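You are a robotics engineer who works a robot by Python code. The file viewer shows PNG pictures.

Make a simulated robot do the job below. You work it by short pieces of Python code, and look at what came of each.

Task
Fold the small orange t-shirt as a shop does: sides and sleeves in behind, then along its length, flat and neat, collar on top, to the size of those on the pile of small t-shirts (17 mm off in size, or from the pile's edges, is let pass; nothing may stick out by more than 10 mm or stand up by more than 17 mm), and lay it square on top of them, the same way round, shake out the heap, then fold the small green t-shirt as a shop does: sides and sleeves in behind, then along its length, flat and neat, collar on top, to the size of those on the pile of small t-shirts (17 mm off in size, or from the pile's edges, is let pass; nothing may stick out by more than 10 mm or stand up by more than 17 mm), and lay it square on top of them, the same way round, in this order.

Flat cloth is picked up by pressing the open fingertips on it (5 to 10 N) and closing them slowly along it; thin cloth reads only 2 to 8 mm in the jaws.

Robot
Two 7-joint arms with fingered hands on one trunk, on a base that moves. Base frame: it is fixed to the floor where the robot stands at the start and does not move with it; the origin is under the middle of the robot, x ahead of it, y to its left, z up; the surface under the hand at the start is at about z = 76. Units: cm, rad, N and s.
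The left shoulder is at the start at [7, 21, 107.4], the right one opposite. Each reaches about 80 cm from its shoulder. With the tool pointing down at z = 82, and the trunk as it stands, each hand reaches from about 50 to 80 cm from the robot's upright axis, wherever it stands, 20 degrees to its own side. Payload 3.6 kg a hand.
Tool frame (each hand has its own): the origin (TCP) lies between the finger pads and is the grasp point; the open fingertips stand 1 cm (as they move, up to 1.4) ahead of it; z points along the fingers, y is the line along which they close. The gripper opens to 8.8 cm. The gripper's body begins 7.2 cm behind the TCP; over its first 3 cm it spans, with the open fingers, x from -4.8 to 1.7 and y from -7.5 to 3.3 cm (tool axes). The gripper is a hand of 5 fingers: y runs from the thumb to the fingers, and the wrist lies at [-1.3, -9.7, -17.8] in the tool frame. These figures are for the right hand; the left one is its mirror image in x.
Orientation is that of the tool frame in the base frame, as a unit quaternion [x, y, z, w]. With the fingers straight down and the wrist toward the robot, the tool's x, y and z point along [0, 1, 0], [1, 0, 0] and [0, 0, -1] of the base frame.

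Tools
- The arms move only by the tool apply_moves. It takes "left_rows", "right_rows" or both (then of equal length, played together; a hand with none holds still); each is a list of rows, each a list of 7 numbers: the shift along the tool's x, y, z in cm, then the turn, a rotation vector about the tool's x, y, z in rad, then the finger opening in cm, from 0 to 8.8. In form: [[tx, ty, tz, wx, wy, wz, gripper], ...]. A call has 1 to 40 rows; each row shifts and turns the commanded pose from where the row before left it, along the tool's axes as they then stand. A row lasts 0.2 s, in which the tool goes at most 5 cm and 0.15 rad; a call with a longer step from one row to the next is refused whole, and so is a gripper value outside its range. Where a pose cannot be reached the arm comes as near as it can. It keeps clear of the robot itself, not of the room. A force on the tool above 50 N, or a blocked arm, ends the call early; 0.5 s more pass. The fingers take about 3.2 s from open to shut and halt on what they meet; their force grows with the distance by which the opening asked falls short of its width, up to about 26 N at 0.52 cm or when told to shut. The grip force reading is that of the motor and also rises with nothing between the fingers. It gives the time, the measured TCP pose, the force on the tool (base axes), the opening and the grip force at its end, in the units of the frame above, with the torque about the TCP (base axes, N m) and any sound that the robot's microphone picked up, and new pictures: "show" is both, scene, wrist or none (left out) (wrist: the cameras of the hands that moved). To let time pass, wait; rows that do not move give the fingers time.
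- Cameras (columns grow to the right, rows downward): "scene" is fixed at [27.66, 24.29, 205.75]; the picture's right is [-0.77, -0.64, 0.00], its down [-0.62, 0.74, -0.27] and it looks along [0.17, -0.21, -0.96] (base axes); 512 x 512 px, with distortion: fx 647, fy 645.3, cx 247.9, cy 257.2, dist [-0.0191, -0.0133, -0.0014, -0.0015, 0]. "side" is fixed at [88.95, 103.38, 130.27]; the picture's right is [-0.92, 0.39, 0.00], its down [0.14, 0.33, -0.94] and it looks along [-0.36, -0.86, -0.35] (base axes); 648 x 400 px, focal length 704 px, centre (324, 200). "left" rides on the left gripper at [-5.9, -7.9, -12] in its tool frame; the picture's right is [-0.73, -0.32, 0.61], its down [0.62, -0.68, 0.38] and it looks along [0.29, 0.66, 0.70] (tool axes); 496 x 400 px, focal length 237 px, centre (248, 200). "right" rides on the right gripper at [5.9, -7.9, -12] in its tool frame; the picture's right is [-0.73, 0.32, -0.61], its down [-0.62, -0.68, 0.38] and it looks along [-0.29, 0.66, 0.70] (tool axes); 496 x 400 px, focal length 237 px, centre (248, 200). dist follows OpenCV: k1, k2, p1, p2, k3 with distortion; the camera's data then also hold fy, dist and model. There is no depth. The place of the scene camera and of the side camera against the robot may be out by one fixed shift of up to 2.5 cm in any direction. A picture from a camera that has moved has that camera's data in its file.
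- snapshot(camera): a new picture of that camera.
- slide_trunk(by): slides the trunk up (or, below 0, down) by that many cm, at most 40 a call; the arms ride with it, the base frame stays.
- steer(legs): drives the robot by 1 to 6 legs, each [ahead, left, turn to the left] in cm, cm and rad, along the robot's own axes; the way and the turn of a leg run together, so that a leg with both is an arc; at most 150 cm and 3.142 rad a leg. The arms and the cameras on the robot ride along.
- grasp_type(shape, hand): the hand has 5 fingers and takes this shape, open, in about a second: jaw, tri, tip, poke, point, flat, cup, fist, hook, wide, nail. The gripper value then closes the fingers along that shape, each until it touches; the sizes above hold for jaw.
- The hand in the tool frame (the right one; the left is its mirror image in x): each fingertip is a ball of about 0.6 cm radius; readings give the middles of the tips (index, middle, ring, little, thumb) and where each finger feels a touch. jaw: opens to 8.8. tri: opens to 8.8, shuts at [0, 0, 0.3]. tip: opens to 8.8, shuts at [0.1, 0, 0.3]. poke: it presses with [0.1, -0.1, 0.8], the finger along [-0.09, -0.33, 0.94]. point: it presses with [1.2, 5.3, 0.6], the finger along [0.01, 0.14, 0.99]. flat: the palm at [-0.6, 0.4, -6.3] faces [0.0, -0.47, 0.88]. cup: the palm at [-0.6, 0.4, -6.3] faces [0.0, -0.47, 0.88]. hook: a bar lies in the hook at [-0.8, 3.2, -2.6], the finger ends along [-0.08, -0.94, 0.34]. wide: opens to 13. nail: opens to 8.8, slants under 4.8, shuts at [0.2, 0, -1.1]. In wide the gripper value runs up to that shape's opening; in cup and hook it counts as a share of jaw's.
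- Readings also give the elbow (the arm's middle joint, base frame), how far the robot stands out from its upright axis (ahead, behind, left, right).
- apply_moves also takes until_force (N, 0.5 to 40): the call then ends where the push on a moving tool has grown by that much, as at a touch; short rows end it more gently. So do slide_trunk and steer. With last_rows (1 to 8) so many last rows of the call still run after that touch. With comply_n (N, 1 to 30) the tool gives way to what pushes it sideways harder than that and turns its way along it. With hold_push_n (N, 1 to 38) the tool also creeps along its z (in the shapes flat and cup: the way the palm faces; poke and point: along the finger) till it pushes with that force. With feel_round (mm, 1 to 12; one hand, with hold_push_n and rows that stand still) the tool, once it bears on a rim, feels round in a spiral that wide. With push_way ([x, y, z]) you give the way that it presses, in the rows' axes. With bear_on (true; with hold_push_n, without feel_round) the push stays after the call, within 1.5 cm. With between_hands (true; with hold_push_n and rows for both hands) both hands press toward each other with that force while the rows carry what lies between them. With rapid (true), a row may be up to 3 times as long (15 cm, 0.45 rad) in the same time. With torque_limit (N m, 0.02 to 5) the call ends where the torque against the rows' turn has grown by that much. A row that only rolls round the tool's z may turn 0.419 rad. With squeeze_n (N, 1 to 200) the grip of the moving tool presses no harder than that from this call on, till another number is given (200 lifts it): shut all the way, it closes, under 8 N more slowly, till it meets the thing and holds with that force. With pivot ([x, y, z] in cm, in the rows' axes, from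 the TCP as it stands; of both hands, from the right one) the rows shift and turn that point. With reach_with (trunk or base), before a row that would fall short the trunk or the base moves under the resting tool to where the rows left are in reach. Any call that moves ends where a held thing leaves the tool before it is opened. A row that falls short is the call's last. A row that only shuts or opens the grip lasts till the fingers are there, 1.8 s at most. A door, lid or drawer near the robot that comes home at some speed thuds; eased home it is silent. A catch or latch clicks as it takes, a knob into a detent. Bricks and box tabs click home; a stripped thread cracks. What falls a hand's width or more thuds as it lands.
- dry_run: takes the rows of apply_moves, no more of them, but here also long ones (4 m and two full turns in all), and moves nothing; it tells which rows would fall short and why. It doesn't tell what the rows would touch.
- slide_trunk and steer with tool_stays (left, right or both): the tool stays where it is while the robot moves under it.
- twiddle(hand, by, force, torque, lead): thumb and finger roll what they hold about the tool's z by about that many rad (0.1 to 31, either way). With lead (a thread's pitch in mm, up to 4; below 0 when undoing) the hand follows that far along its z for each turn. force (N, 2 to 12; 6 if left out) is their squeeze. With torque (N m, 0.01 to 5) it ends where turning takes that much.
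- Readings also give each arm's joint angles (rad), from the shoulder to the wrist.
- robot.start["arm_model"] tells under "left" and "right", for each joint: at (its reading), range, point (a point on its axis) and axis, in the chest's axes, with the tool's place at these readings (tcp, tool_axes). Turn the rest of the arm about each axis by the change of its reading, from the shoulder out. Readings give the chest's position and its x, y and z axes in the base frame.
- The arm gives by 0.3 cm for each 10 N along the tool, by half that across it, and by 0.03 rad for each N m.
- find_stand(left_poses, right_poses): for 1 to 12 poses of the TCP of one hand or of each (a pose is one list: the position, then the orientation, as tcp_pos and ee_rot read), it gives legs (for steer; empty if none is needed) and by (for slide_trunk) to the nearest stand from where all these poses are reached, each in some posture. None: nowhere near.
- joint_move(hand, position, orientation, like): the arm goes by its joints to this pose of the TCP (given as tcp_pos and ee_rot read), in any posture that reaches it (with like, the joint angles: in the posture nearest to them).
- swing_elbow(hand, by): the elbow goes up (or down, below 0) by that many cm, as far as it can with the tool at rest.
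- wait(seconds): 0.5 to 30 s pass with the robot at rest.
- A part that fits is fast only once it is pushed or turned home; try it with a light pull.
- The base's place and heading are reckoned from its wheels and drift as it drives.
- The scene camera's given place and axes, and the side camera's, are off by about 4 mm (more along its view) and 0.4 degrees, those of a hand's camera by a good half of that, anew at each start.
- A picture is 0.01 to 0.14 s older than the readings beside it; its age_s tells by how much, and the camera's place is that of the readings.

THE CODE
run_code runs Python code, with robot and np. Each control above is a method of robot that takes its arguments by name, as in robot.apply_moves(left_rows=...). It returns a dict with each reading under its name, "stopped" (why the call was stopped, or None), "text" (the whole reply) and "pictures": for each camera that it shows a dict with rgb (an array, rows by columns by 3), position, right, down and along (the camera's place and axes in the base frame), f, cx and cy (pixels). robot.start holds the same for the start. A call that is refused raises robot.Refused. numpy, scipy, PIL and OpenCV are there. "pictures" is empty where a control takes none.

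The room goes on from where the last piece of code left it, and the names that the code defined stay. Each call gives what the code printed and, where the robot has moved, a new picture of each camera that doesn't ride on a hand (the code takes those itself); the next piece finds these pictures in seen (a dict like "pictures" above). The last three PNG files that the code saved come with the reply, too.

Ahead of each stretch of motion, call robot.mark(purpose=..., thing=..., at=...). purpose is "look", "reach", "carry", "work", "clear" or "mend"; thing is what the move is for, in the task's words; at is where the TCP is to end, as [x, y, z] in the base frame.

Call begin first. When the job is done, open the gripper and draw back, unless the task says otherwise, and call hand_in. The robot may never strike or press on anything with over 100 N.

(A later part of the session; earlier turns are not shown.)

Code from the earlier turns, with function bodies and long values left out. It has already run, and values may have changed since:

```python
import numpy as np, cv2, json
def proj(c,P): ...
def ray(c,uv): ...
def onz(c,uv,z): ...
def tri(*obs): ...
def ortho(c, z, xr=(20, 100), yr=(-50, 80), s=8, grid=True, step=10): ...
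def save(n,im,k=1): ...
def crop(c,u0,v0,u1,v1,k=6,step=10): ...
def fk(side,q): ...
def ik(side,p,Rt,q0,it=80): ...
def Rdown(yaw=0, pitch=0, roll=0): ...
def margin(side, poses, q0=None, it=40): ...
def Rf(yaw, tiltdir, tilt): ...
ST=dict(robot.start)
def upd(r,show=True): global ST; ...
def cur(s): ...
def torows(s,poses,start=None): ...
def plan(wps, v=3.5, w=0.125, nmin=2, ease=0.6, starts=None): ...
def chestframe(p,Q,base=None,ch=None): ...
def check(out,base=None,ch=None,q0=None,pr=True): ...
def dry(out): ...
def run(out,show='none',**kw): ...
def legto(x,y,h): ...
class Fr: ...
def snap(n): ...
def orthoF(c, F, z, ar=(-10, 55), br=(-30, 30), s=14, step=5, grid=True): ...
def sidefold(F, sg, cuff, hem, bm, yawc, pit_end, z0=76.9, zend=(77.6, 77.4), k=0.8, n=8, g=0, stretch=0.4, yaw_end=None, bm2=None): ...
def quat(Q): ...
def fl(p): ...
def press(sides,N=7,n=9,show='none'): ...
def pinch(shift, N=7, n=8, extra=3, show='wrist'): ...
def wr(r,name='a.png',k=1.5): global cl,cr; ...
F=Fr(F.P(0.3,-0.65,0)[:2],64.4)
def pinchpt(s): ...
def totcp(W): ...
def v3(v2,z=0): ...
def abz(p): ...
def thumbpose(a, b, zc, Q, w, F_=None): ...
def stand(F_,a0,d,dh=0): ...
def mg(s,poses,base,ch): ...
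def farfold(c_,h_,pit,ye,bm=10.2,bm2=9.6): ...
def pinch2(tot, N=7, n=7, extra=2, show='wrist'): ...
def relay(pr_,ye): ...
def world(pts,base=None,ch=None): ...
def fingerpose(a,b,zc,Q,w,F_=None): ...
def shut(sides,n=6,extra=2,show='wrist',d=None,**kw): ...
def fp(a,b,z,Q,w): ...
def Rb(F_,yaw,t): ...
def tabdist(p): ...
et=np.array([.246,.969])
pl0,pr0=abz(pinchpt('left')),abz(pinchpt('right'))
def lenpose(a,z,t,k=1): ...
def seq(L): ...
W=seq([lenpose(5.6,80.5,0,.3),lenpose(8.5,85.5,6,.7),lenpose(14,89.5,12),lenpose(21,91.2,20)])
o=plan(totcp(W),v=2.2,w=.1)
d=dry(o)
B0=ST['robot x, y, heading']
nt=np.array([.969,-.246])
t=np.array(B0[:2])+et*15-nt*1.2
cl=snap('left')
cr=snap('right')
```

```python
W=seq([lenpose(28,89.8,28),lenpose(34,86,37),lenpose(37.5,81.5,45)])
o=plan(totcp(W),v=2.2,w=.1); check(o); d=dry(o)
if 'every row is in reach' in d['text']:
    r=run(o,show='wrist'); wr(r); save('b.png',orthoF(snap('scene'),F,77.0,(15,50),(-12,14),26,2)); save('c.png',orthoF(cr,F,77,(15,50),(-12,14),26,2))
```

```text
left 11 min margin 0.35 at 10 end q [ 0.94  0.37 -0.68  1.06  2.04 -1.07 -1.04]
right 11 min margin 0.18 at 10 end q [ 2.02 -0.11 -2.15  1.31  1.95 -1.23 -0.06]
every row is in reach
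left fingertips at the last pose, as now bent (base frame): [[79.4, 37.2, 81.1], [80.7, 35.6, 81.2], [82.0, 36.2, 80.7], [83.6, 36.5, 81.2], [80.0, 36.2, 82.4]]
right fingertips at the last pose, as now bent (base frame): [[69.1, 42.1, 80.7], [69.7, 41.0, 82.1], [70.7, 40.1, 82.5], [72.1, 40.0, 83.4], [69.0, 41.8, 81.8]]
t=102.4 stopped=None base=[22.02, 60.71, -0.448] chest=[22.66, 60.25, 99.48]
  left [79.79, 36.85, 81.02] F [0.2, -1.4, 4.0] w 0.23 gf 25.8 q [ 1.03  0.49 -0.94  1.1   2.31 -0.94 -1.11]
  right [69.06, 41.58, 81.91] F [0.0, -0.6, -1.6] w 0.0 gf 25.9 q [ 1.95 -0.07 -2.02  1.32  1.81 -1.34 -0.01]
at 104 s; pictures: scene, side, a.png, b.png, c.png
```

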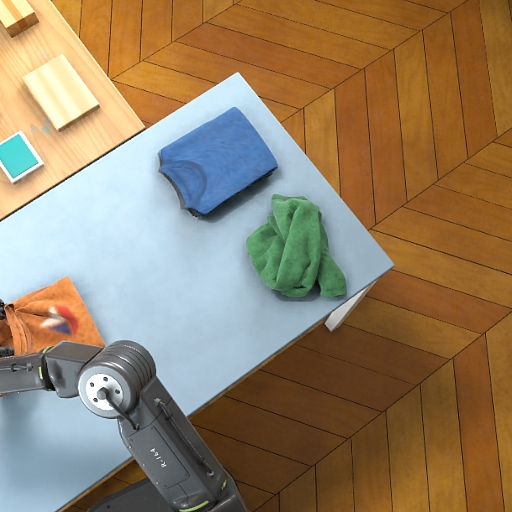

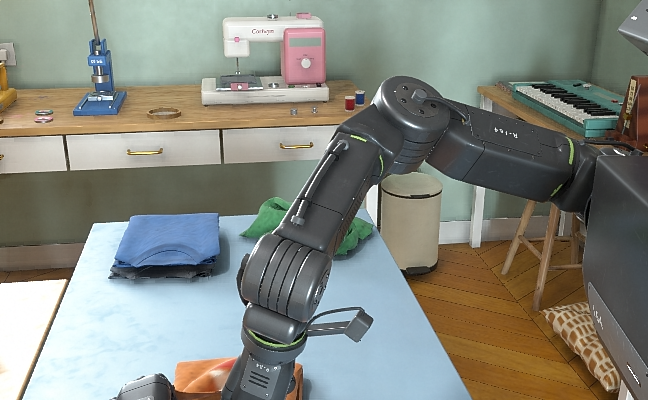

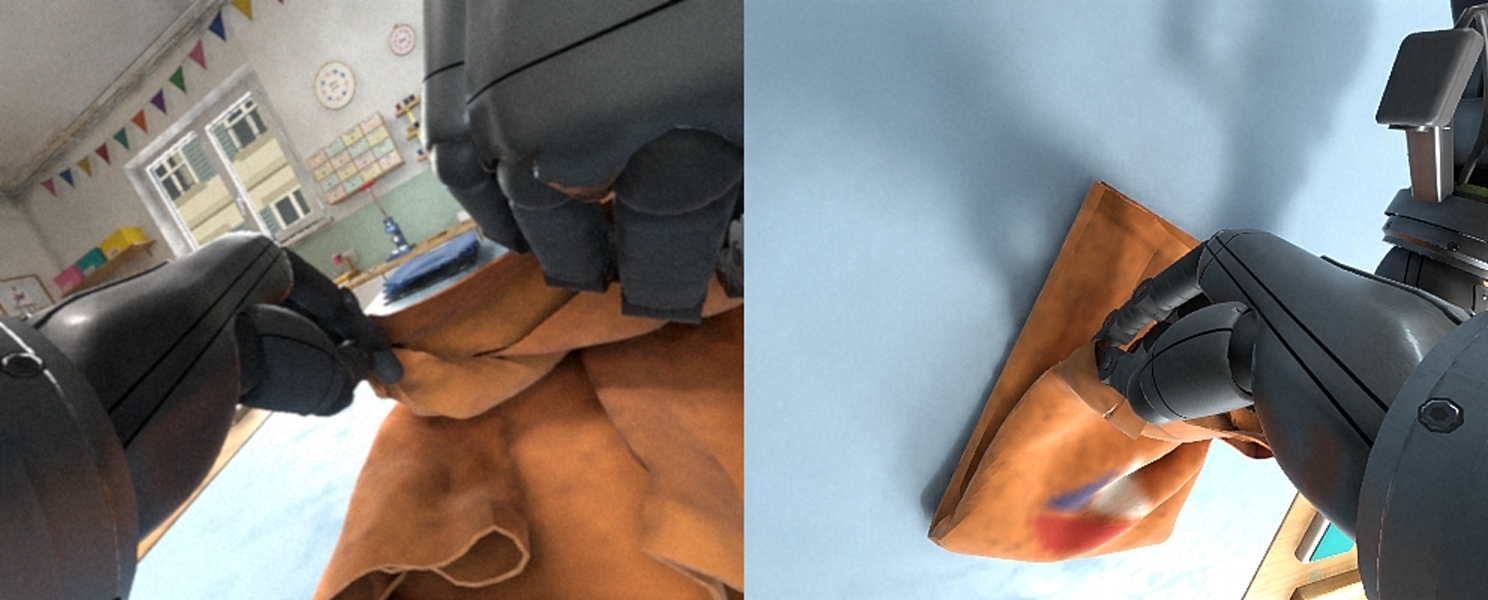

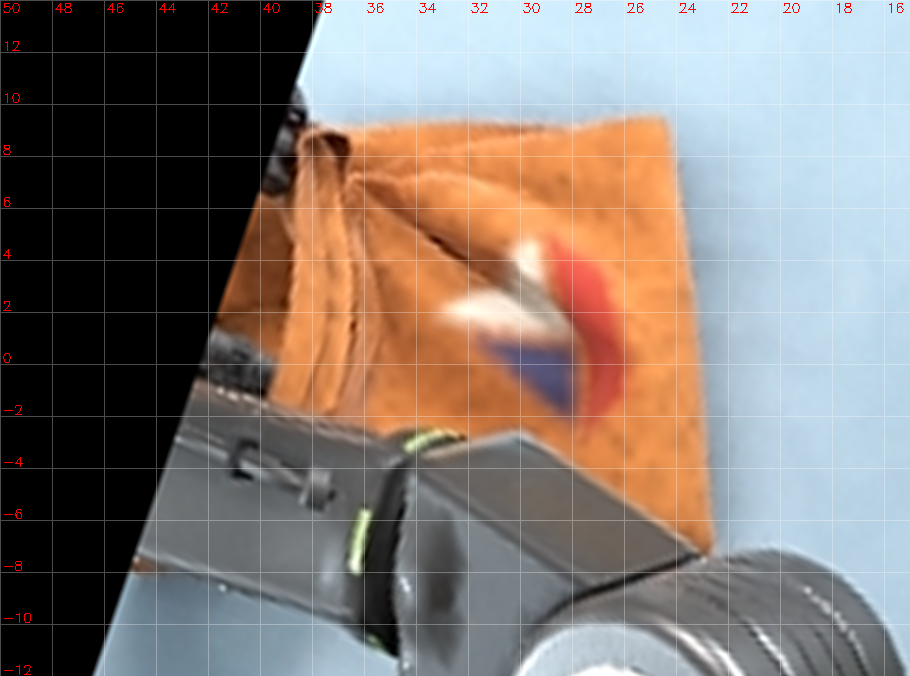

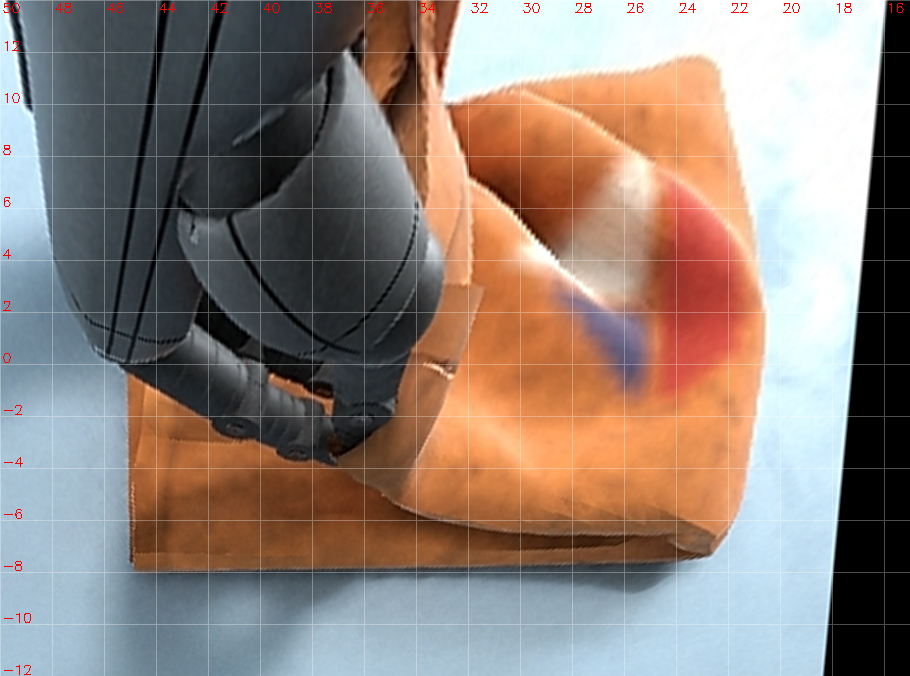

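```python
W={'left':[(F.P(38.6,pl0[1]+.35,80.7),Rb(F,-70,45),0)],'right':[(F.P(41.2,pr0[1]-.35,80.7),Rb(F,70,45),0)]}
o=plan(totcp(W),v=1.2); check(o); d=dry(o)
if 'every row is in reach' in d['text']:
    r=run(o,show='wrist'); wr(r); save('b.png',orthoF(snap('scene'),F,77.0,(15,50),(-12,14),26,2)); save('c.png',orthoF(cr,F,77,(15,50),(-12,14),26,2))
```

```text
left 5 min margin 0.33 at 4 end q [ 0.94  0.38 -0.69  1.02  2.07 -1.08 -1.08]
right 5 min margin 0.15 at 4 end q [ 1.98 -0.21 -2.14  1.19  1.96 -1.26 -0.07]
every row is in reach
left fingertips at the last pose, as now bent (base frame): [[80.0, 38.0, 80.4], [81.3, 36.4, 80.5], [82.7, 36.9, 80.0], [84.2, 37.2, 80.5], [80.7, 37.0, 81.7]]
right fingertips at the last pose, as now bent (base frame): [[70.2, 45.0, 79.9], [70.8, 43.9, 81.3], [71.9, 43.0, 81.7], [73.3, 43.0, 82.6], [70.2, 44.8, 80.9]]
t=105.6 stopped=None base=[22.02, 60.71, -0.448] chest=[22.67, 60.26, 99.5]
  left [80.51, 37.58, 80.34] F [0.4, -1.9, 4.0] w 0.23 gf 26.4 q [ 1.03  0.49 -0.93  1.07  2.31 -0.97 -1.15]
  right [70.18, 44.54, 81.11] F [0.0, -1.1, -1.9] w 0.0 gf 25.8 q [ 1.85 -0.14 -1.93  1.22  1.74 -1.41 -0.01]
at 106 s; pictures: scene, side, a.png, b.png, c.png
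```

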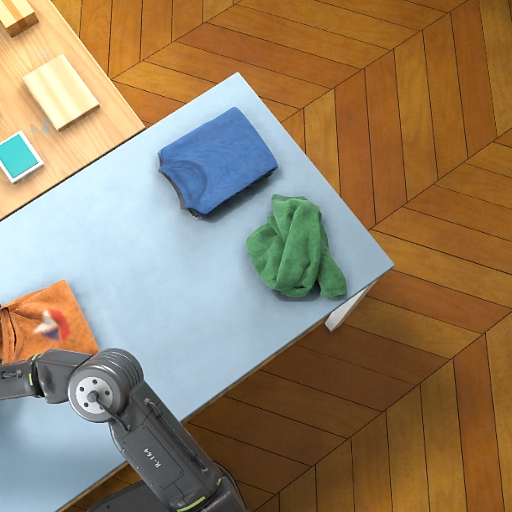

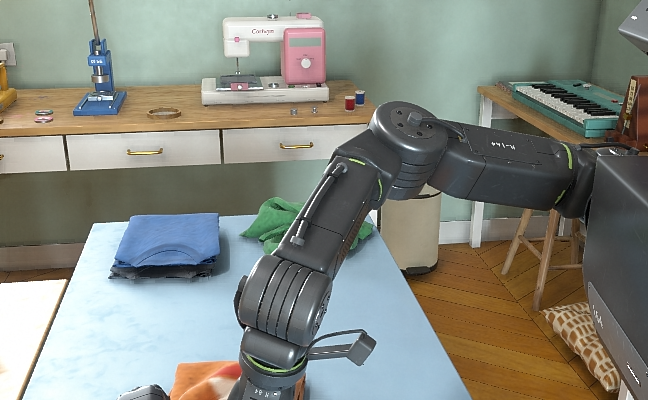

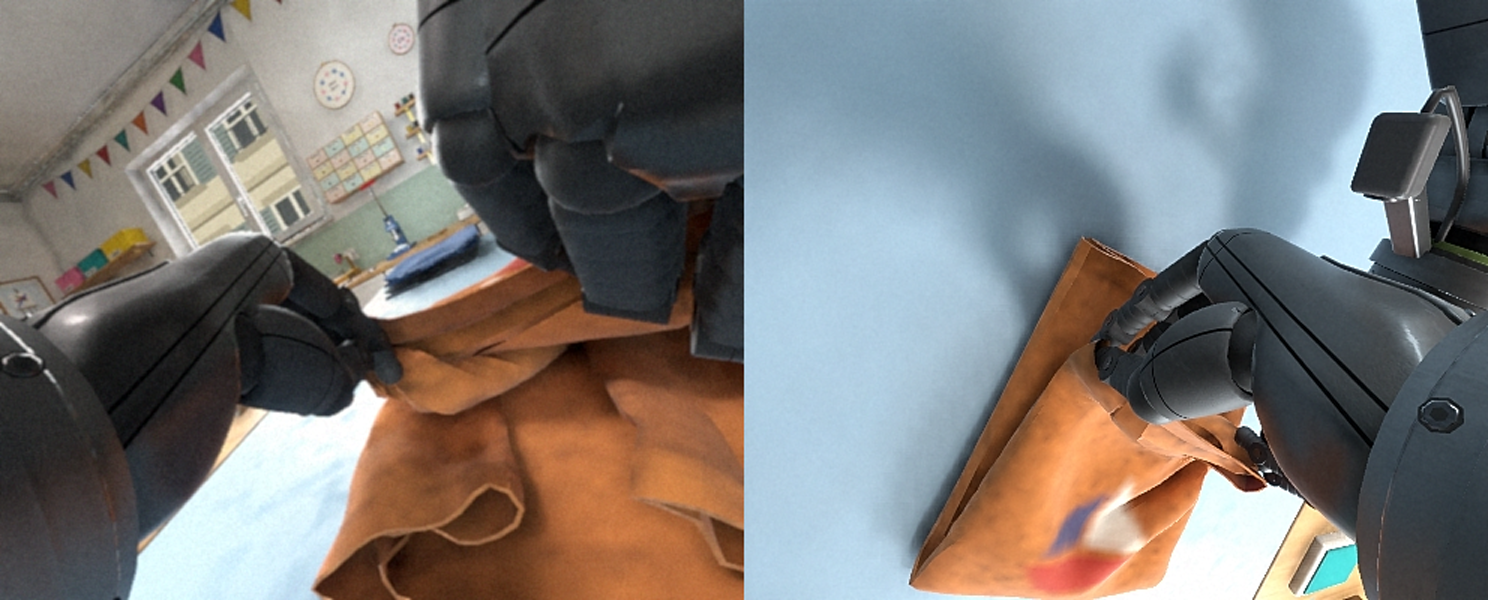

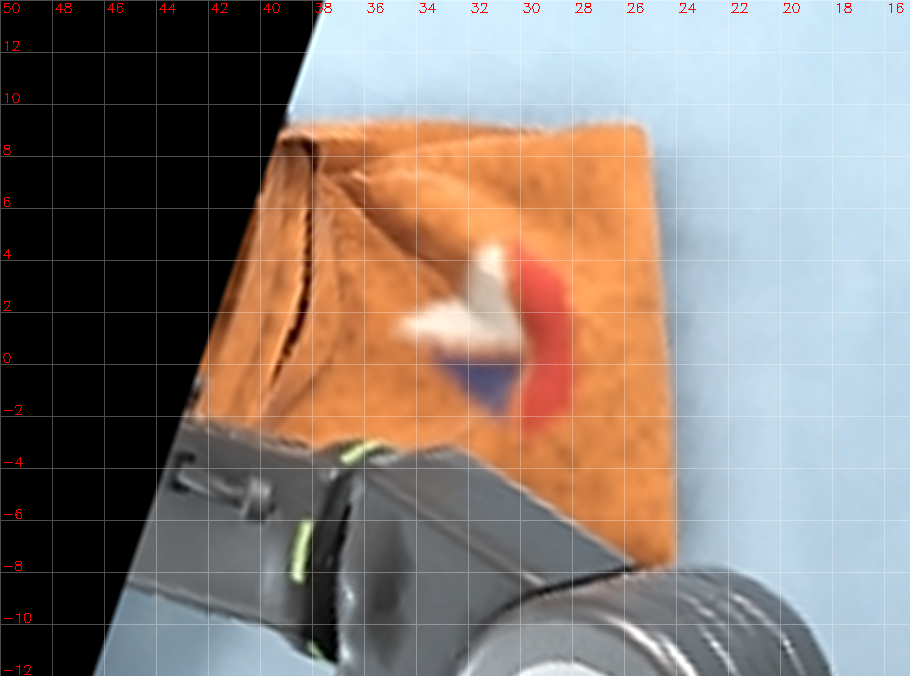

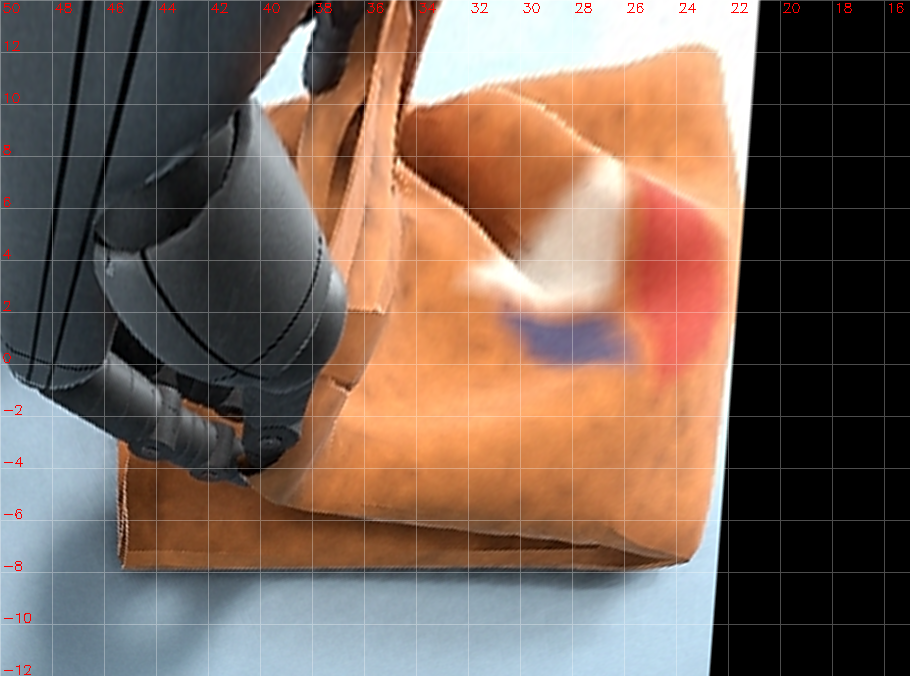

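```python
bl,br=pl0[1]+.35,pr0[1]-.35
W={'left':[(F.P(38.5,bl,80.7),Rb(F,-70,45),0),(F.P(38.6,bl,81.2),Rb(F,-70,45),1.6),(F.P(39.5,bl,83),Rb(F,-70,25),3.5),(F.P(39.5,bl,84.5),Rb(F,-70,10),5)],
   'right':[(F.P(42.1,br,80.7),Rb(F,70,41),0),(F.P(42.2,br,81.2),Rb(F,70,41),1.6),(F.P(42,br,83),Rb(F,70,25),3.5),(F.P(41.5,br,84.5),Rb(F,70,10),5)]}
o=plan(totcp(W),v=1.2,w=.1); check(o); d=dry(o)
if 'every row is in reach' in d['text']:
    robot.mark(purpose='clear',thing='small orange t-shirt, collar end',at=fl(o['right'][-1][0]))
    r=run(o,show='wrist'); wr(r); save('b.png',orthoF(snap('scene'),F,77.0,(15,50),(-12,14),26,2)); save('c.png',orthoF(cr,F,78,(15,50),(-12,14),26,2))
```

```text
left 12 min margin 0.34 at 3 end q [ 1.47  0.49 -1.35  1.15  1.94 -1.05 -0.67]
right 12 min margin 0.17 at 0 end q [ 1.82  0.28 -1.76  1.57  1.73 -0.97  0.04]
every row is in reach
left fingertips at the last pose, as now bent (base frame): [[80.4, 38.9, 84.5], [81.8, 37.4, 84.1], [83.1, 38.1, 84.3], [84.5, 38.0, 85.3], [80.8, 37.4, 85.2]]
right fingertips at the last pose, as now bent (base frame): [[70.6, 45.7, 83.9], [70.9, 43.9, 84.7], [71.9, 42.9, 84.8], [73.0, 42.3, 85.8], [70.3, 44.9, 84.6]]
t=108.9 stopped=None base=[22.02, 60.71, -0.448] chest=[22.66, 60.21, 99.54]
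  left [80.91, 38.63, 84.37] F [0.8, -0.7, 1.2] w 4.99 gf 0.0 q [ 1.44  0.52 -1.3   1.2   1.89 -1.07 -0.64]
  right [70.28, 44.6, 84.63] F [0.5, 0.3, -0.3] w 4.91 gf 0.0 q [ 1.81  0.27 -1.73  1.59  1.7  -1.    0.07]
at 109 s; pictures: scene, side, a.png, b.png, c.png
```

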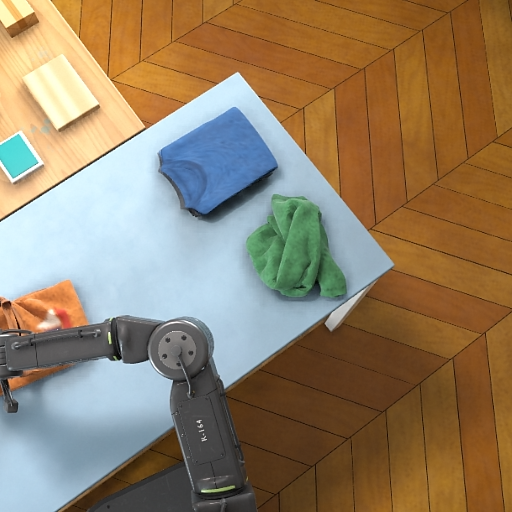

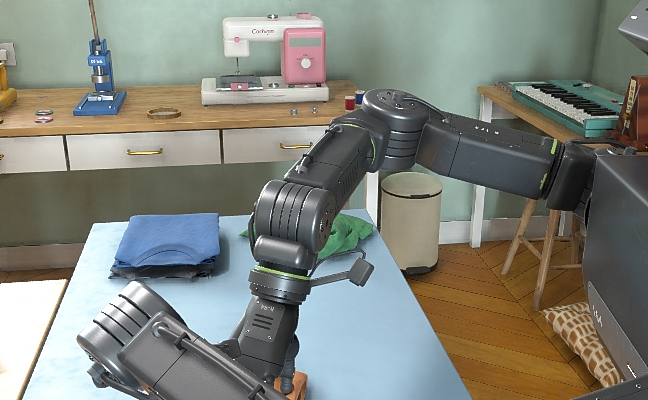

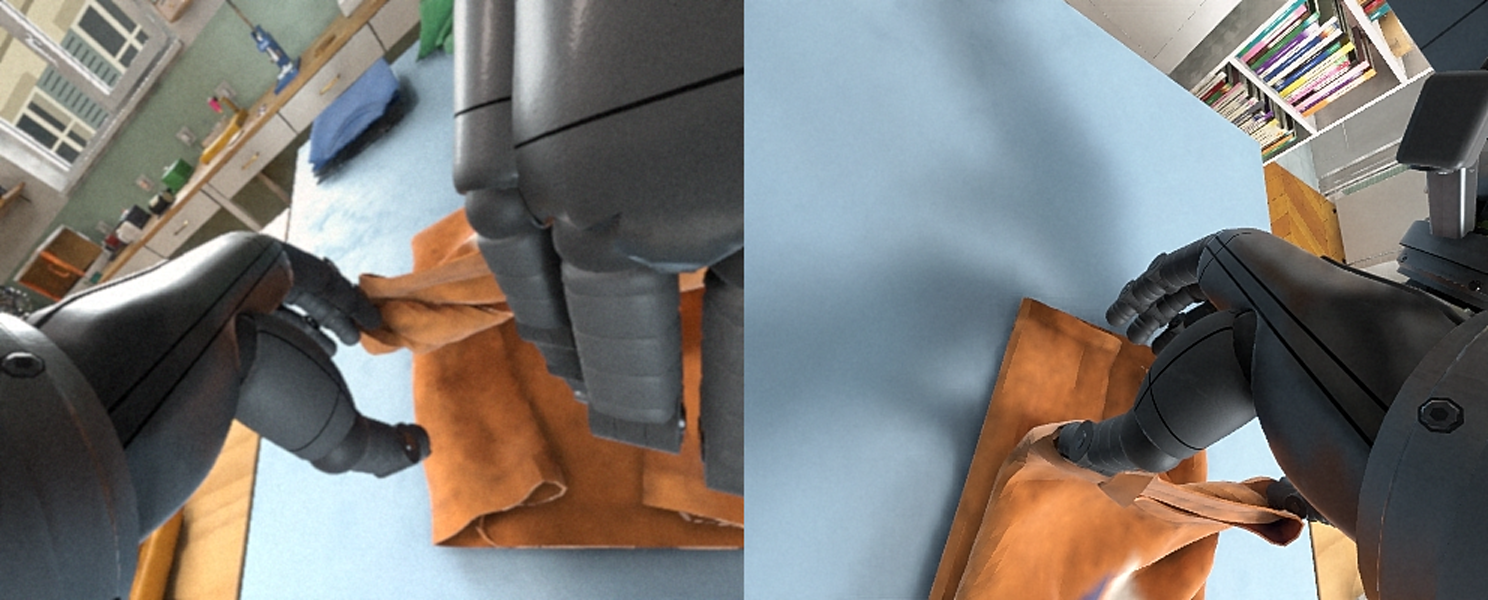

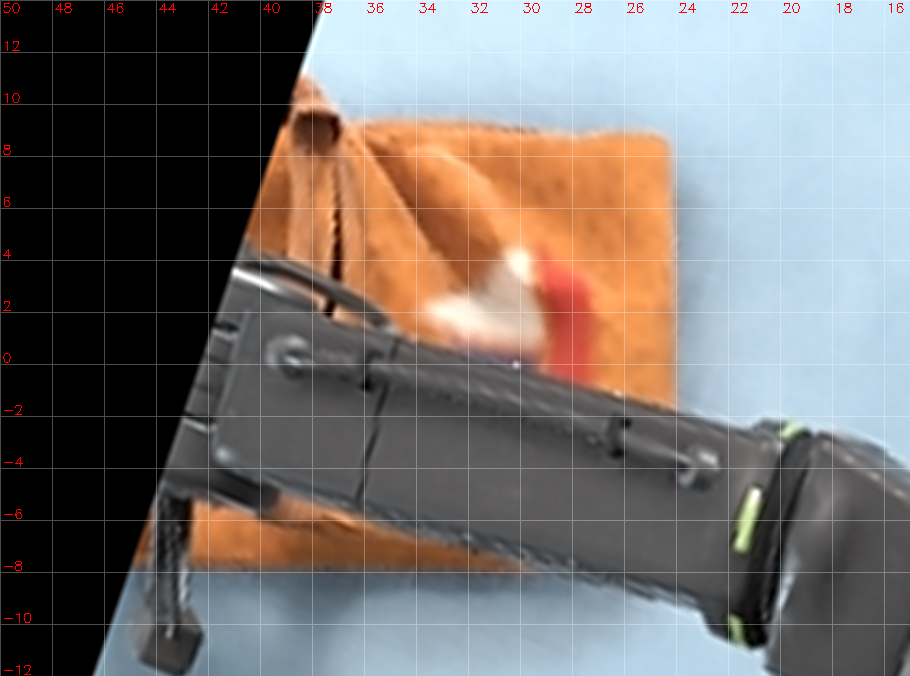

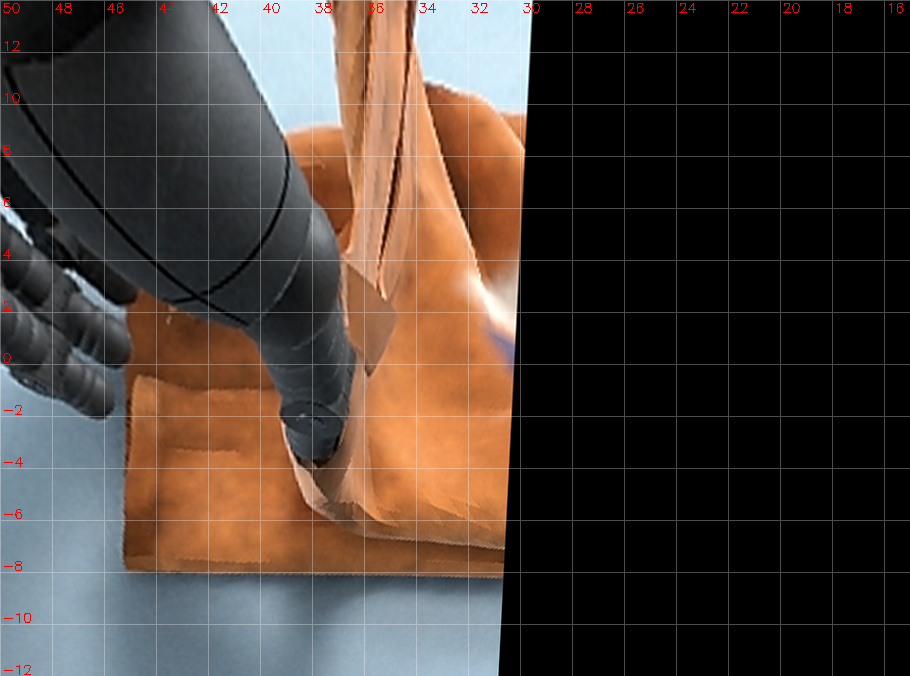

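```python
cl=snap('left'); cr=snap('right')
save('a.png',crop(cl,200,150,360,270,6)); save('b.png',crop(cr,160,250,400,390,5)); print(r['text'])
```

```text
clock: 108.9
left_tcp_pos: [80.91, 38.63, 84.37]
left_ee_rot: [0.995, -0.048, -0.033, 0.082]
left_force: [0.8, -0.7, 1.2]
left_moment: [0.2, 0.04, -0.09]
left_width: 4.99
left_finger_force: 0.0
left_shape: jaw
left_fingertips: [[-0.54, 3.11, 0.43], [0.9, 3.15, 0.27], [2.36, 3.18, 0.06], [3.54, 3.28, -1.03], [0.02, -3.1, 0.27]]
left_joint angles: [1.438, 0.517, -1.297, 1.199, 1.89, -1.066, -0.641]
left_elbow: [68.4, 75.4, 96.6]
right_tcp_pos: [70.28, 44.6, 84.63]
right_ee_rot: [0.385, 0.919, -0.089, -0.005]
right_force: [0.5, 0.3, -0.3]
right_moment: [-0.04, 0.06, -0.01]
right_width: 4.91
right_finger_force: 0.0
right_shape: jaw
right_fingertips: [[0.49, 3.16, 0.29], [-0.96, 3.1, 0.35], [-2.24, 3.18, 0.03], [-3.61, 3.33, -0.95], [0.0, -3.21, 0.3]]
right_joint angles: [1.808, 0.274, -1.733, 1.587, 1.703, -0.997, 0.066]
right_elbow: [43.6, 20.4, 106.2]
left joints allow a turn about the tool's z of: [0.524, -0.873]
right joints allow a turn about the tool's z of: [1.745, -0.873]
trunk travel left (down, up): [-53.1, 40.9]
robot x, y, heading: [22.02, 60.71, -0.448]
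stands out: [68.0, 27.0, 41.0, 33.0]
chest position: [22.66, 60.21, 99.54]
chest axes: [[0.9, -0.4358, -0.0037], [0.4358, 0.9, -0.0007], [0.0036, -0.001, 1.0]]
stops so far: 1
at 109 s; pictures: a.png, b.png
```

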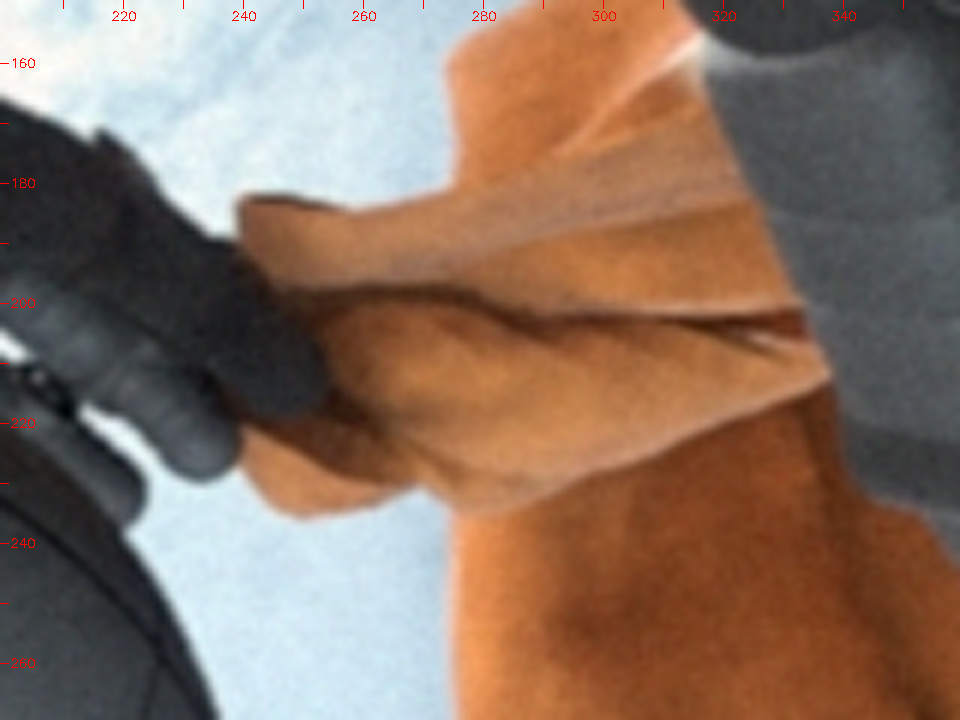

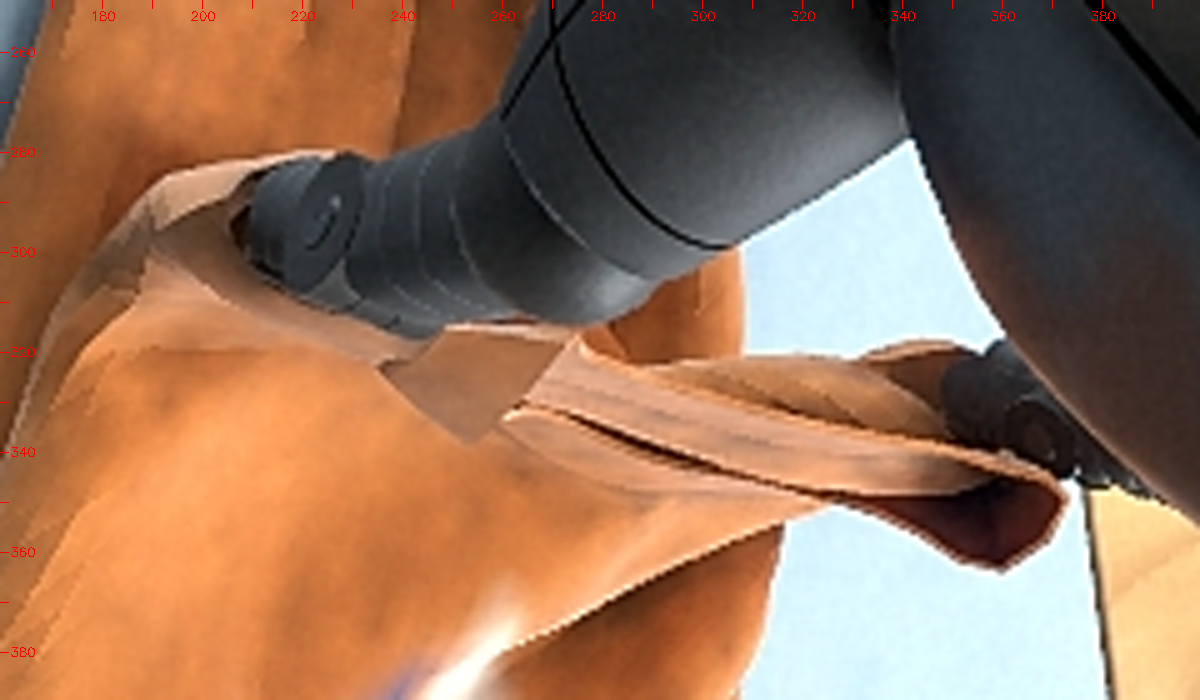

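```python
def outer(s,w): return np.array([-.5,w/2+.6,.35]) if s=='left' else np.array([0,-(w/2+.6),.28])
ol=abz(cur('left')[0]+cur('left')[1]@outer('left',5)); orr=abz(cur('right')[0]+cur('right')[1]@outer('right',5)); print(ol,orr)
def op(s,a,b,z,t,w):
    Q=Rb(F,-70 if s=='left' else 70,t); return (F.P(a,b,z)-Q@outer(s,w),Q,w)
W={'left':[op('left',39.6,ol[1]-.2,83.6,24,3.0),op('left',42.0,ol[1]-.3,81.8,38,1.6),op('left',44.0,ol[1]-.3,80.5,45,1.6)],
   'right':[op('right',40.6,orr[1]+.1,83.4,22,3.0),op('right',42.8,orr[1]+.1,81.4,32,1.6),op('right',44.6,orr[1]+.1,80.0,34,1.6)]}
o=plan(W,v=1.2,w=.1); check(o); d=dry(o)
if 'every row is in reach' in d['text']:
    robot.mark(purpose='work',thing='small orange t-shirt, lay the collar flat',at=fl(o['right'][-1][0]))
    r=run(o,show='wrist'); wr(r); save('b.png',orthoF(snap('scene'),F,77.0,(15,50),(-12,14),26,2)); save('c.png',orthoF(cr,F,78,(15,50),(-12,14),26,2))
```

```text
[37.03  7.1  84.57] [38.   -6.71 84.87]
left 11 min margin 0.23 at 10 end q [ 0.98  0.48 -0.73  0.93  2.21 -1.18 -1.19]
right 11 min margin 0.21 at 10 end q [ 1.85 -0.19 -1.98  1.16  1.83 -1.19  0.01]
every row is in reach
left fingertips at the last pose, as now bent (base frame): [[82.8, 40.7, 81.6], [84.2, 40.5, 81.4], [85.6, 40.3, 81.3], [87.2, 40.6, 81.8], [83.2, 45.3, 77.4]]
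right fingertips at the last pose, as now bent (base frame): [[73.6, 51.1, 77.5], [74.6, 50.2, 77.8], [75.7, 49.4, 78.3], [77.0, 49.2, 79.3], [69.8, 47.3, 80.9]]
t=111.8 stopped=None base=[22.02, 60.71, -0.448] chest=[22.67, 60.27, 99.5]
  left [83.38, 43.17, 79.72] F [-0.1, -2.3, 3.8] w 1.51 gf 0.1 q [ 1.02  0.56 -0.88  0.99  2.35 -1.11 -1.21]
  right [72.01, 49.2, 79.48] F [0.4, -0.4, -1.4] w 1.53 gf 0.0 q [ 1.75 -0.16 -1.81  1.18  1.63 -1.32  0.05]
at 112 s; pictures: scene, side, a.png, b.png, c.png
```

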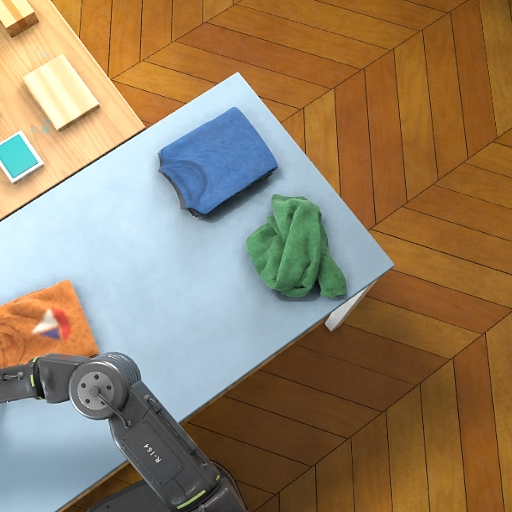

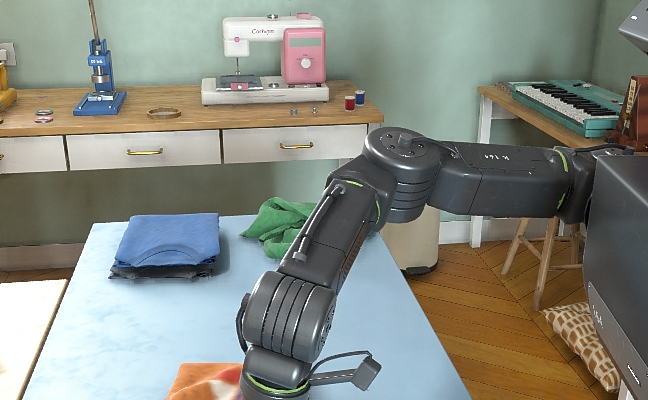

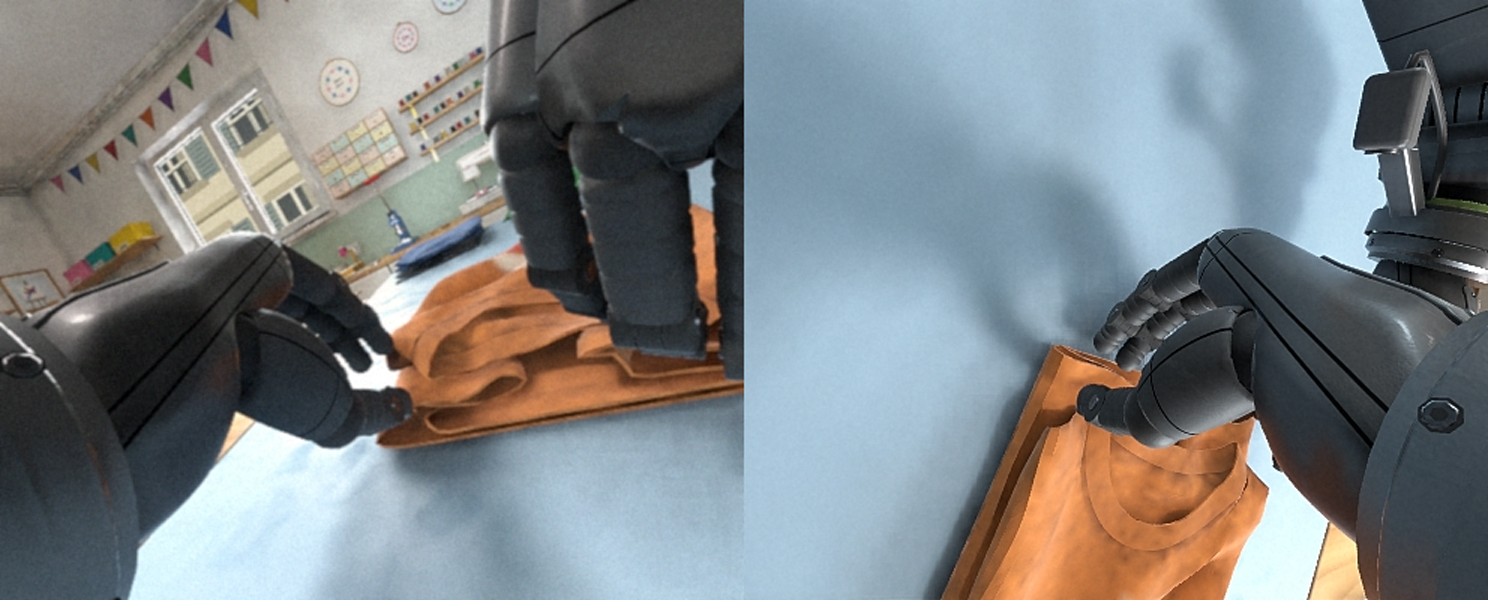

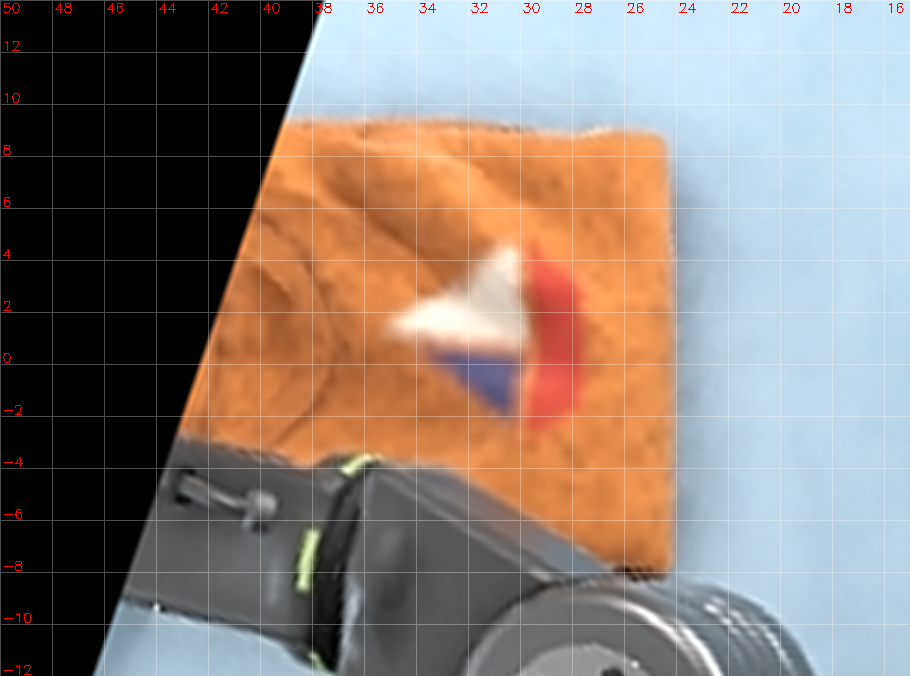

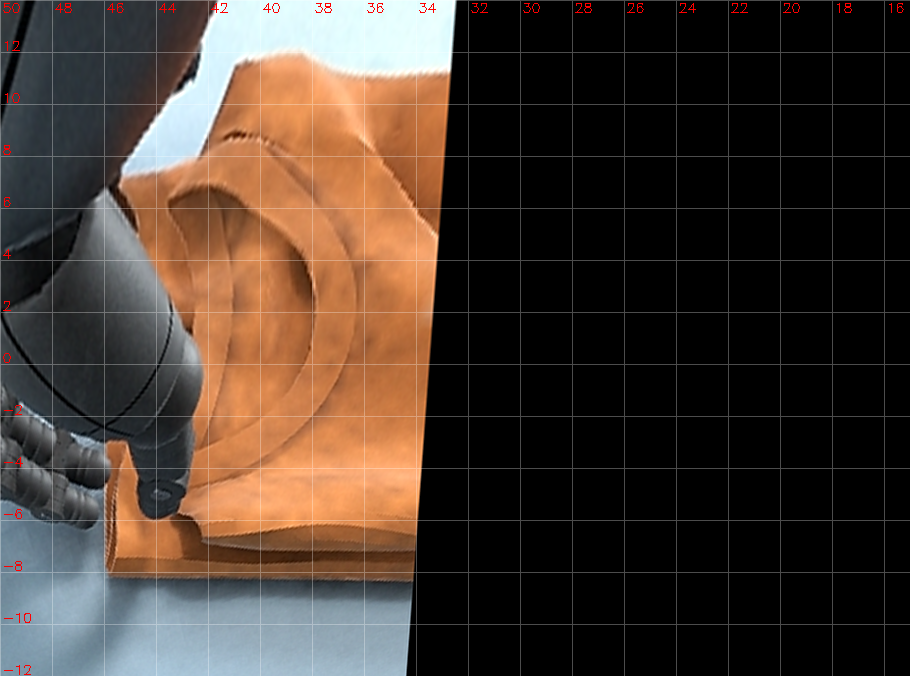

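```python
W={'left':[op('left',46.5,6.8,81,42,2),op('left',47,6.8,86,22,3.0)],
   'right':[op('right',47,-6.6,80.6,28,2),op('right',47,-6.6,86,15,3.0)]}
o=plan(W,v=2,w=.12); check(o); d=dry(o)
if 'every row is in reach' in d['text']:
    robot.mark(purpose='clear',thing='small orange t-shirt, collar end',at=fl(o['right'][-1][0]))
    r=run(o,show='wrist'); wr(r); save('b.png',orthoF(snap('scene'),F,77.0,(15,50),(-12,14),26,2)); save('c.png',np.hstack([orthoF(cl,F,78.3,(22,50),(-12,14),22,2),orthoF(cr,F,78.3,(22,50),(-12,14),22,2)]))
```

```text
left 7 min margin 0.22 at 1 end q [ 1.35  0.67 -1.18  1.1   2.16 -1.14 -0.93]
right 7 min margin 0.20 at 1 end q [ 1.86 -0.04 -1.78  1.28  1.82 -1.06  0.04]
every row is in reach
left fingertips at the last pose, as now bent (base frame): [[84.2, 45.4, 85.8], [85.6, 45.2, 85.6], [87.0, 45.0, 85.8], [88.4, 45.1, 86.6], [84.9, 47.9, 84.8]]
right fingertips at the last pose, as now bent (base frame): [[74.1, 53.2, 85.0], [75.1, 52.2, 85.2], [76.2, 51.3, 85.6], [77.3, 50.7, 86.6], [72.5, 51.0, 85.8]]
t=114.0 stopped=None base=[22.02, 60.71, -0.448] chest=[22.68, 60.28, 99.44]
  left [84.86, 46.75, 85.51] F [0.4, -0.4, 0.7] w 2.86 gf 0.0 q [ 1.3   0.69 -1.08  1.14  2.09 -1.17 -0.9 ]
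  right [73.58, 51.99, 85.74] F [0.0, -0.2, -0.7] w 2.81 gf 0.0 q [ 1.78 -0.03 -1.65  1.28  1.67 -1.16  0.08]
at 114 s; pictures: scene, side, a.png, b.png, c.png
```

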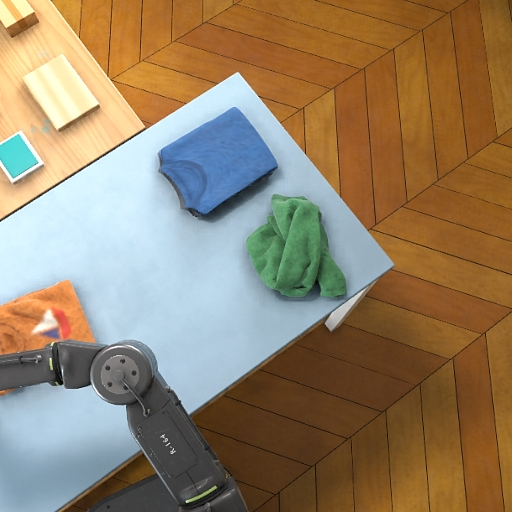

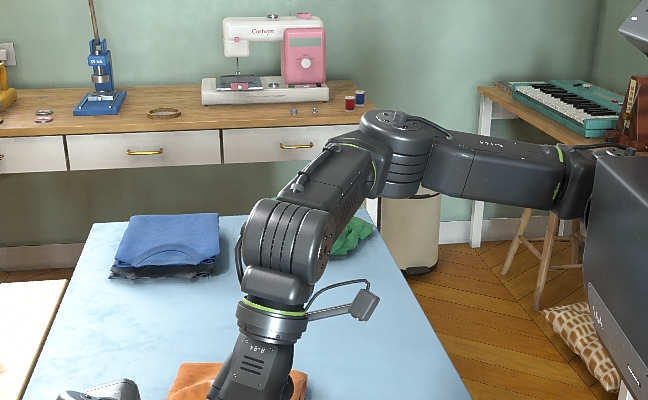

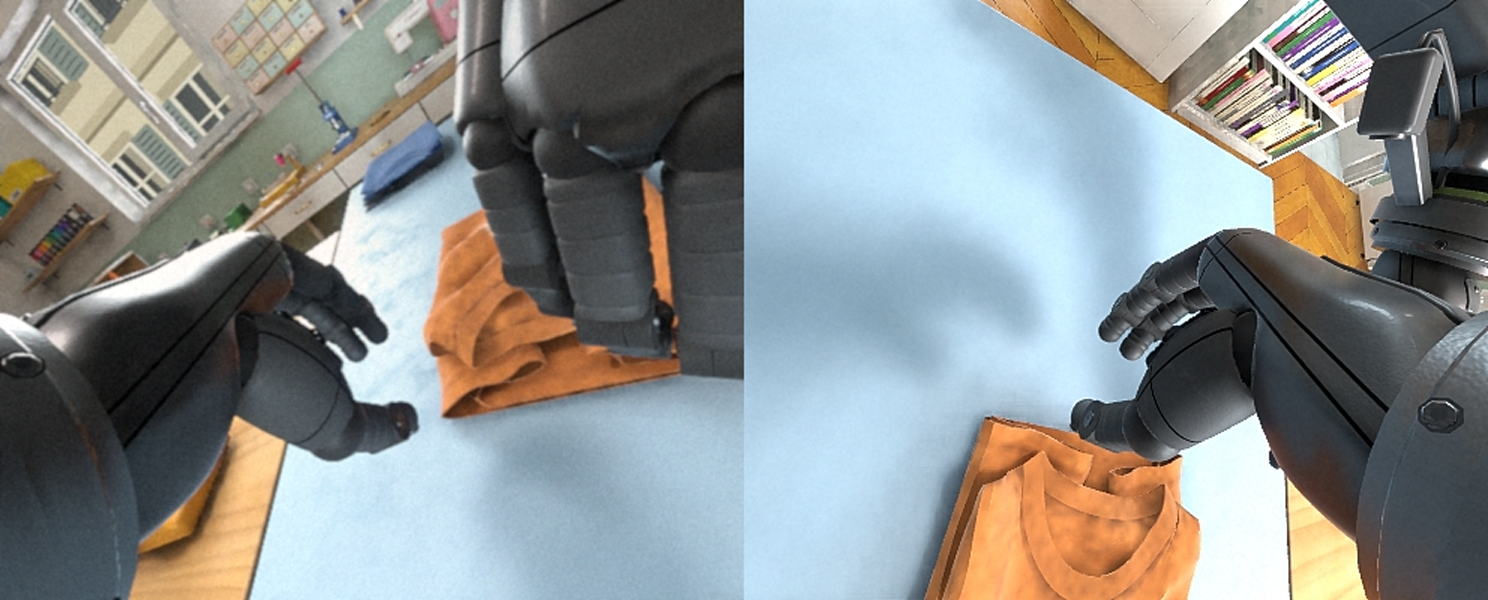

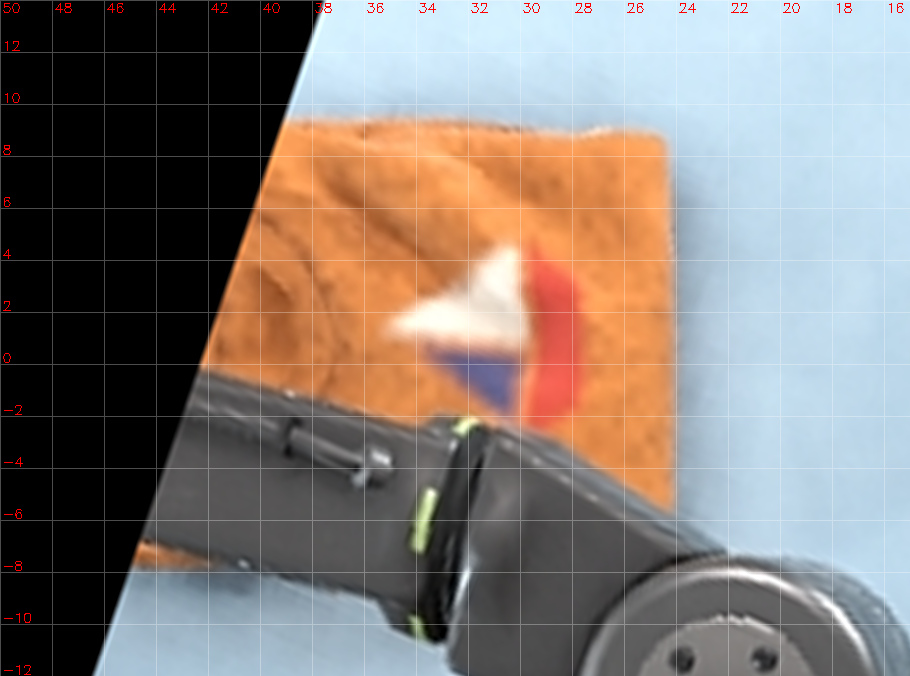

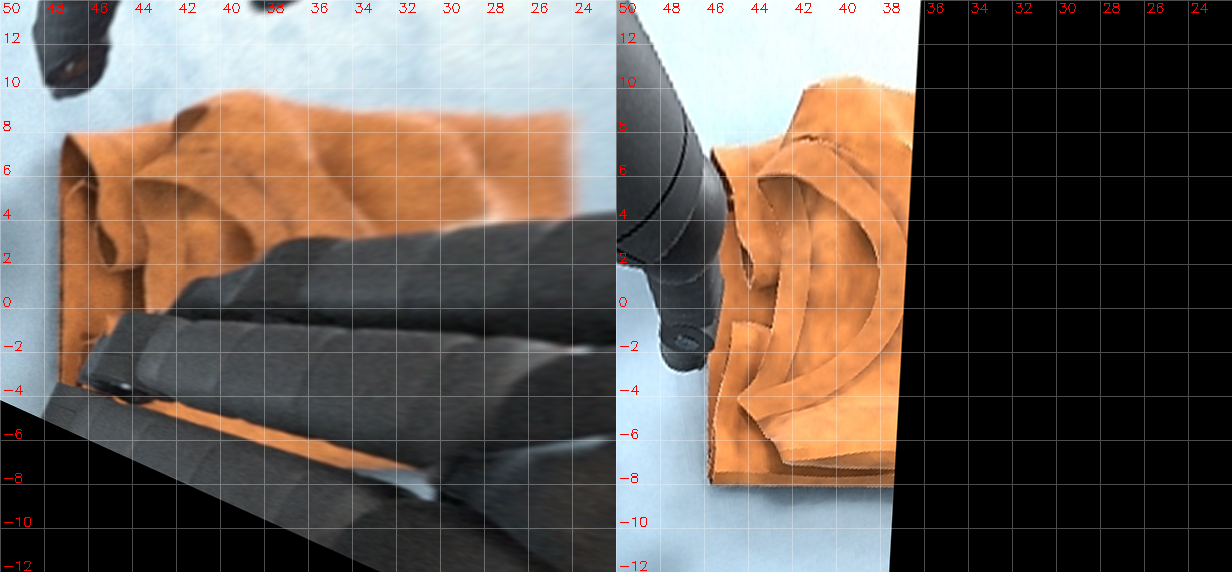

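```python
save('a.png',crop(cl,270,130,460,290,5)); save('b.png',crop(cr,120,260,320,400,5))
```

```text
at 114 s; pictures: a.png, b.png
```

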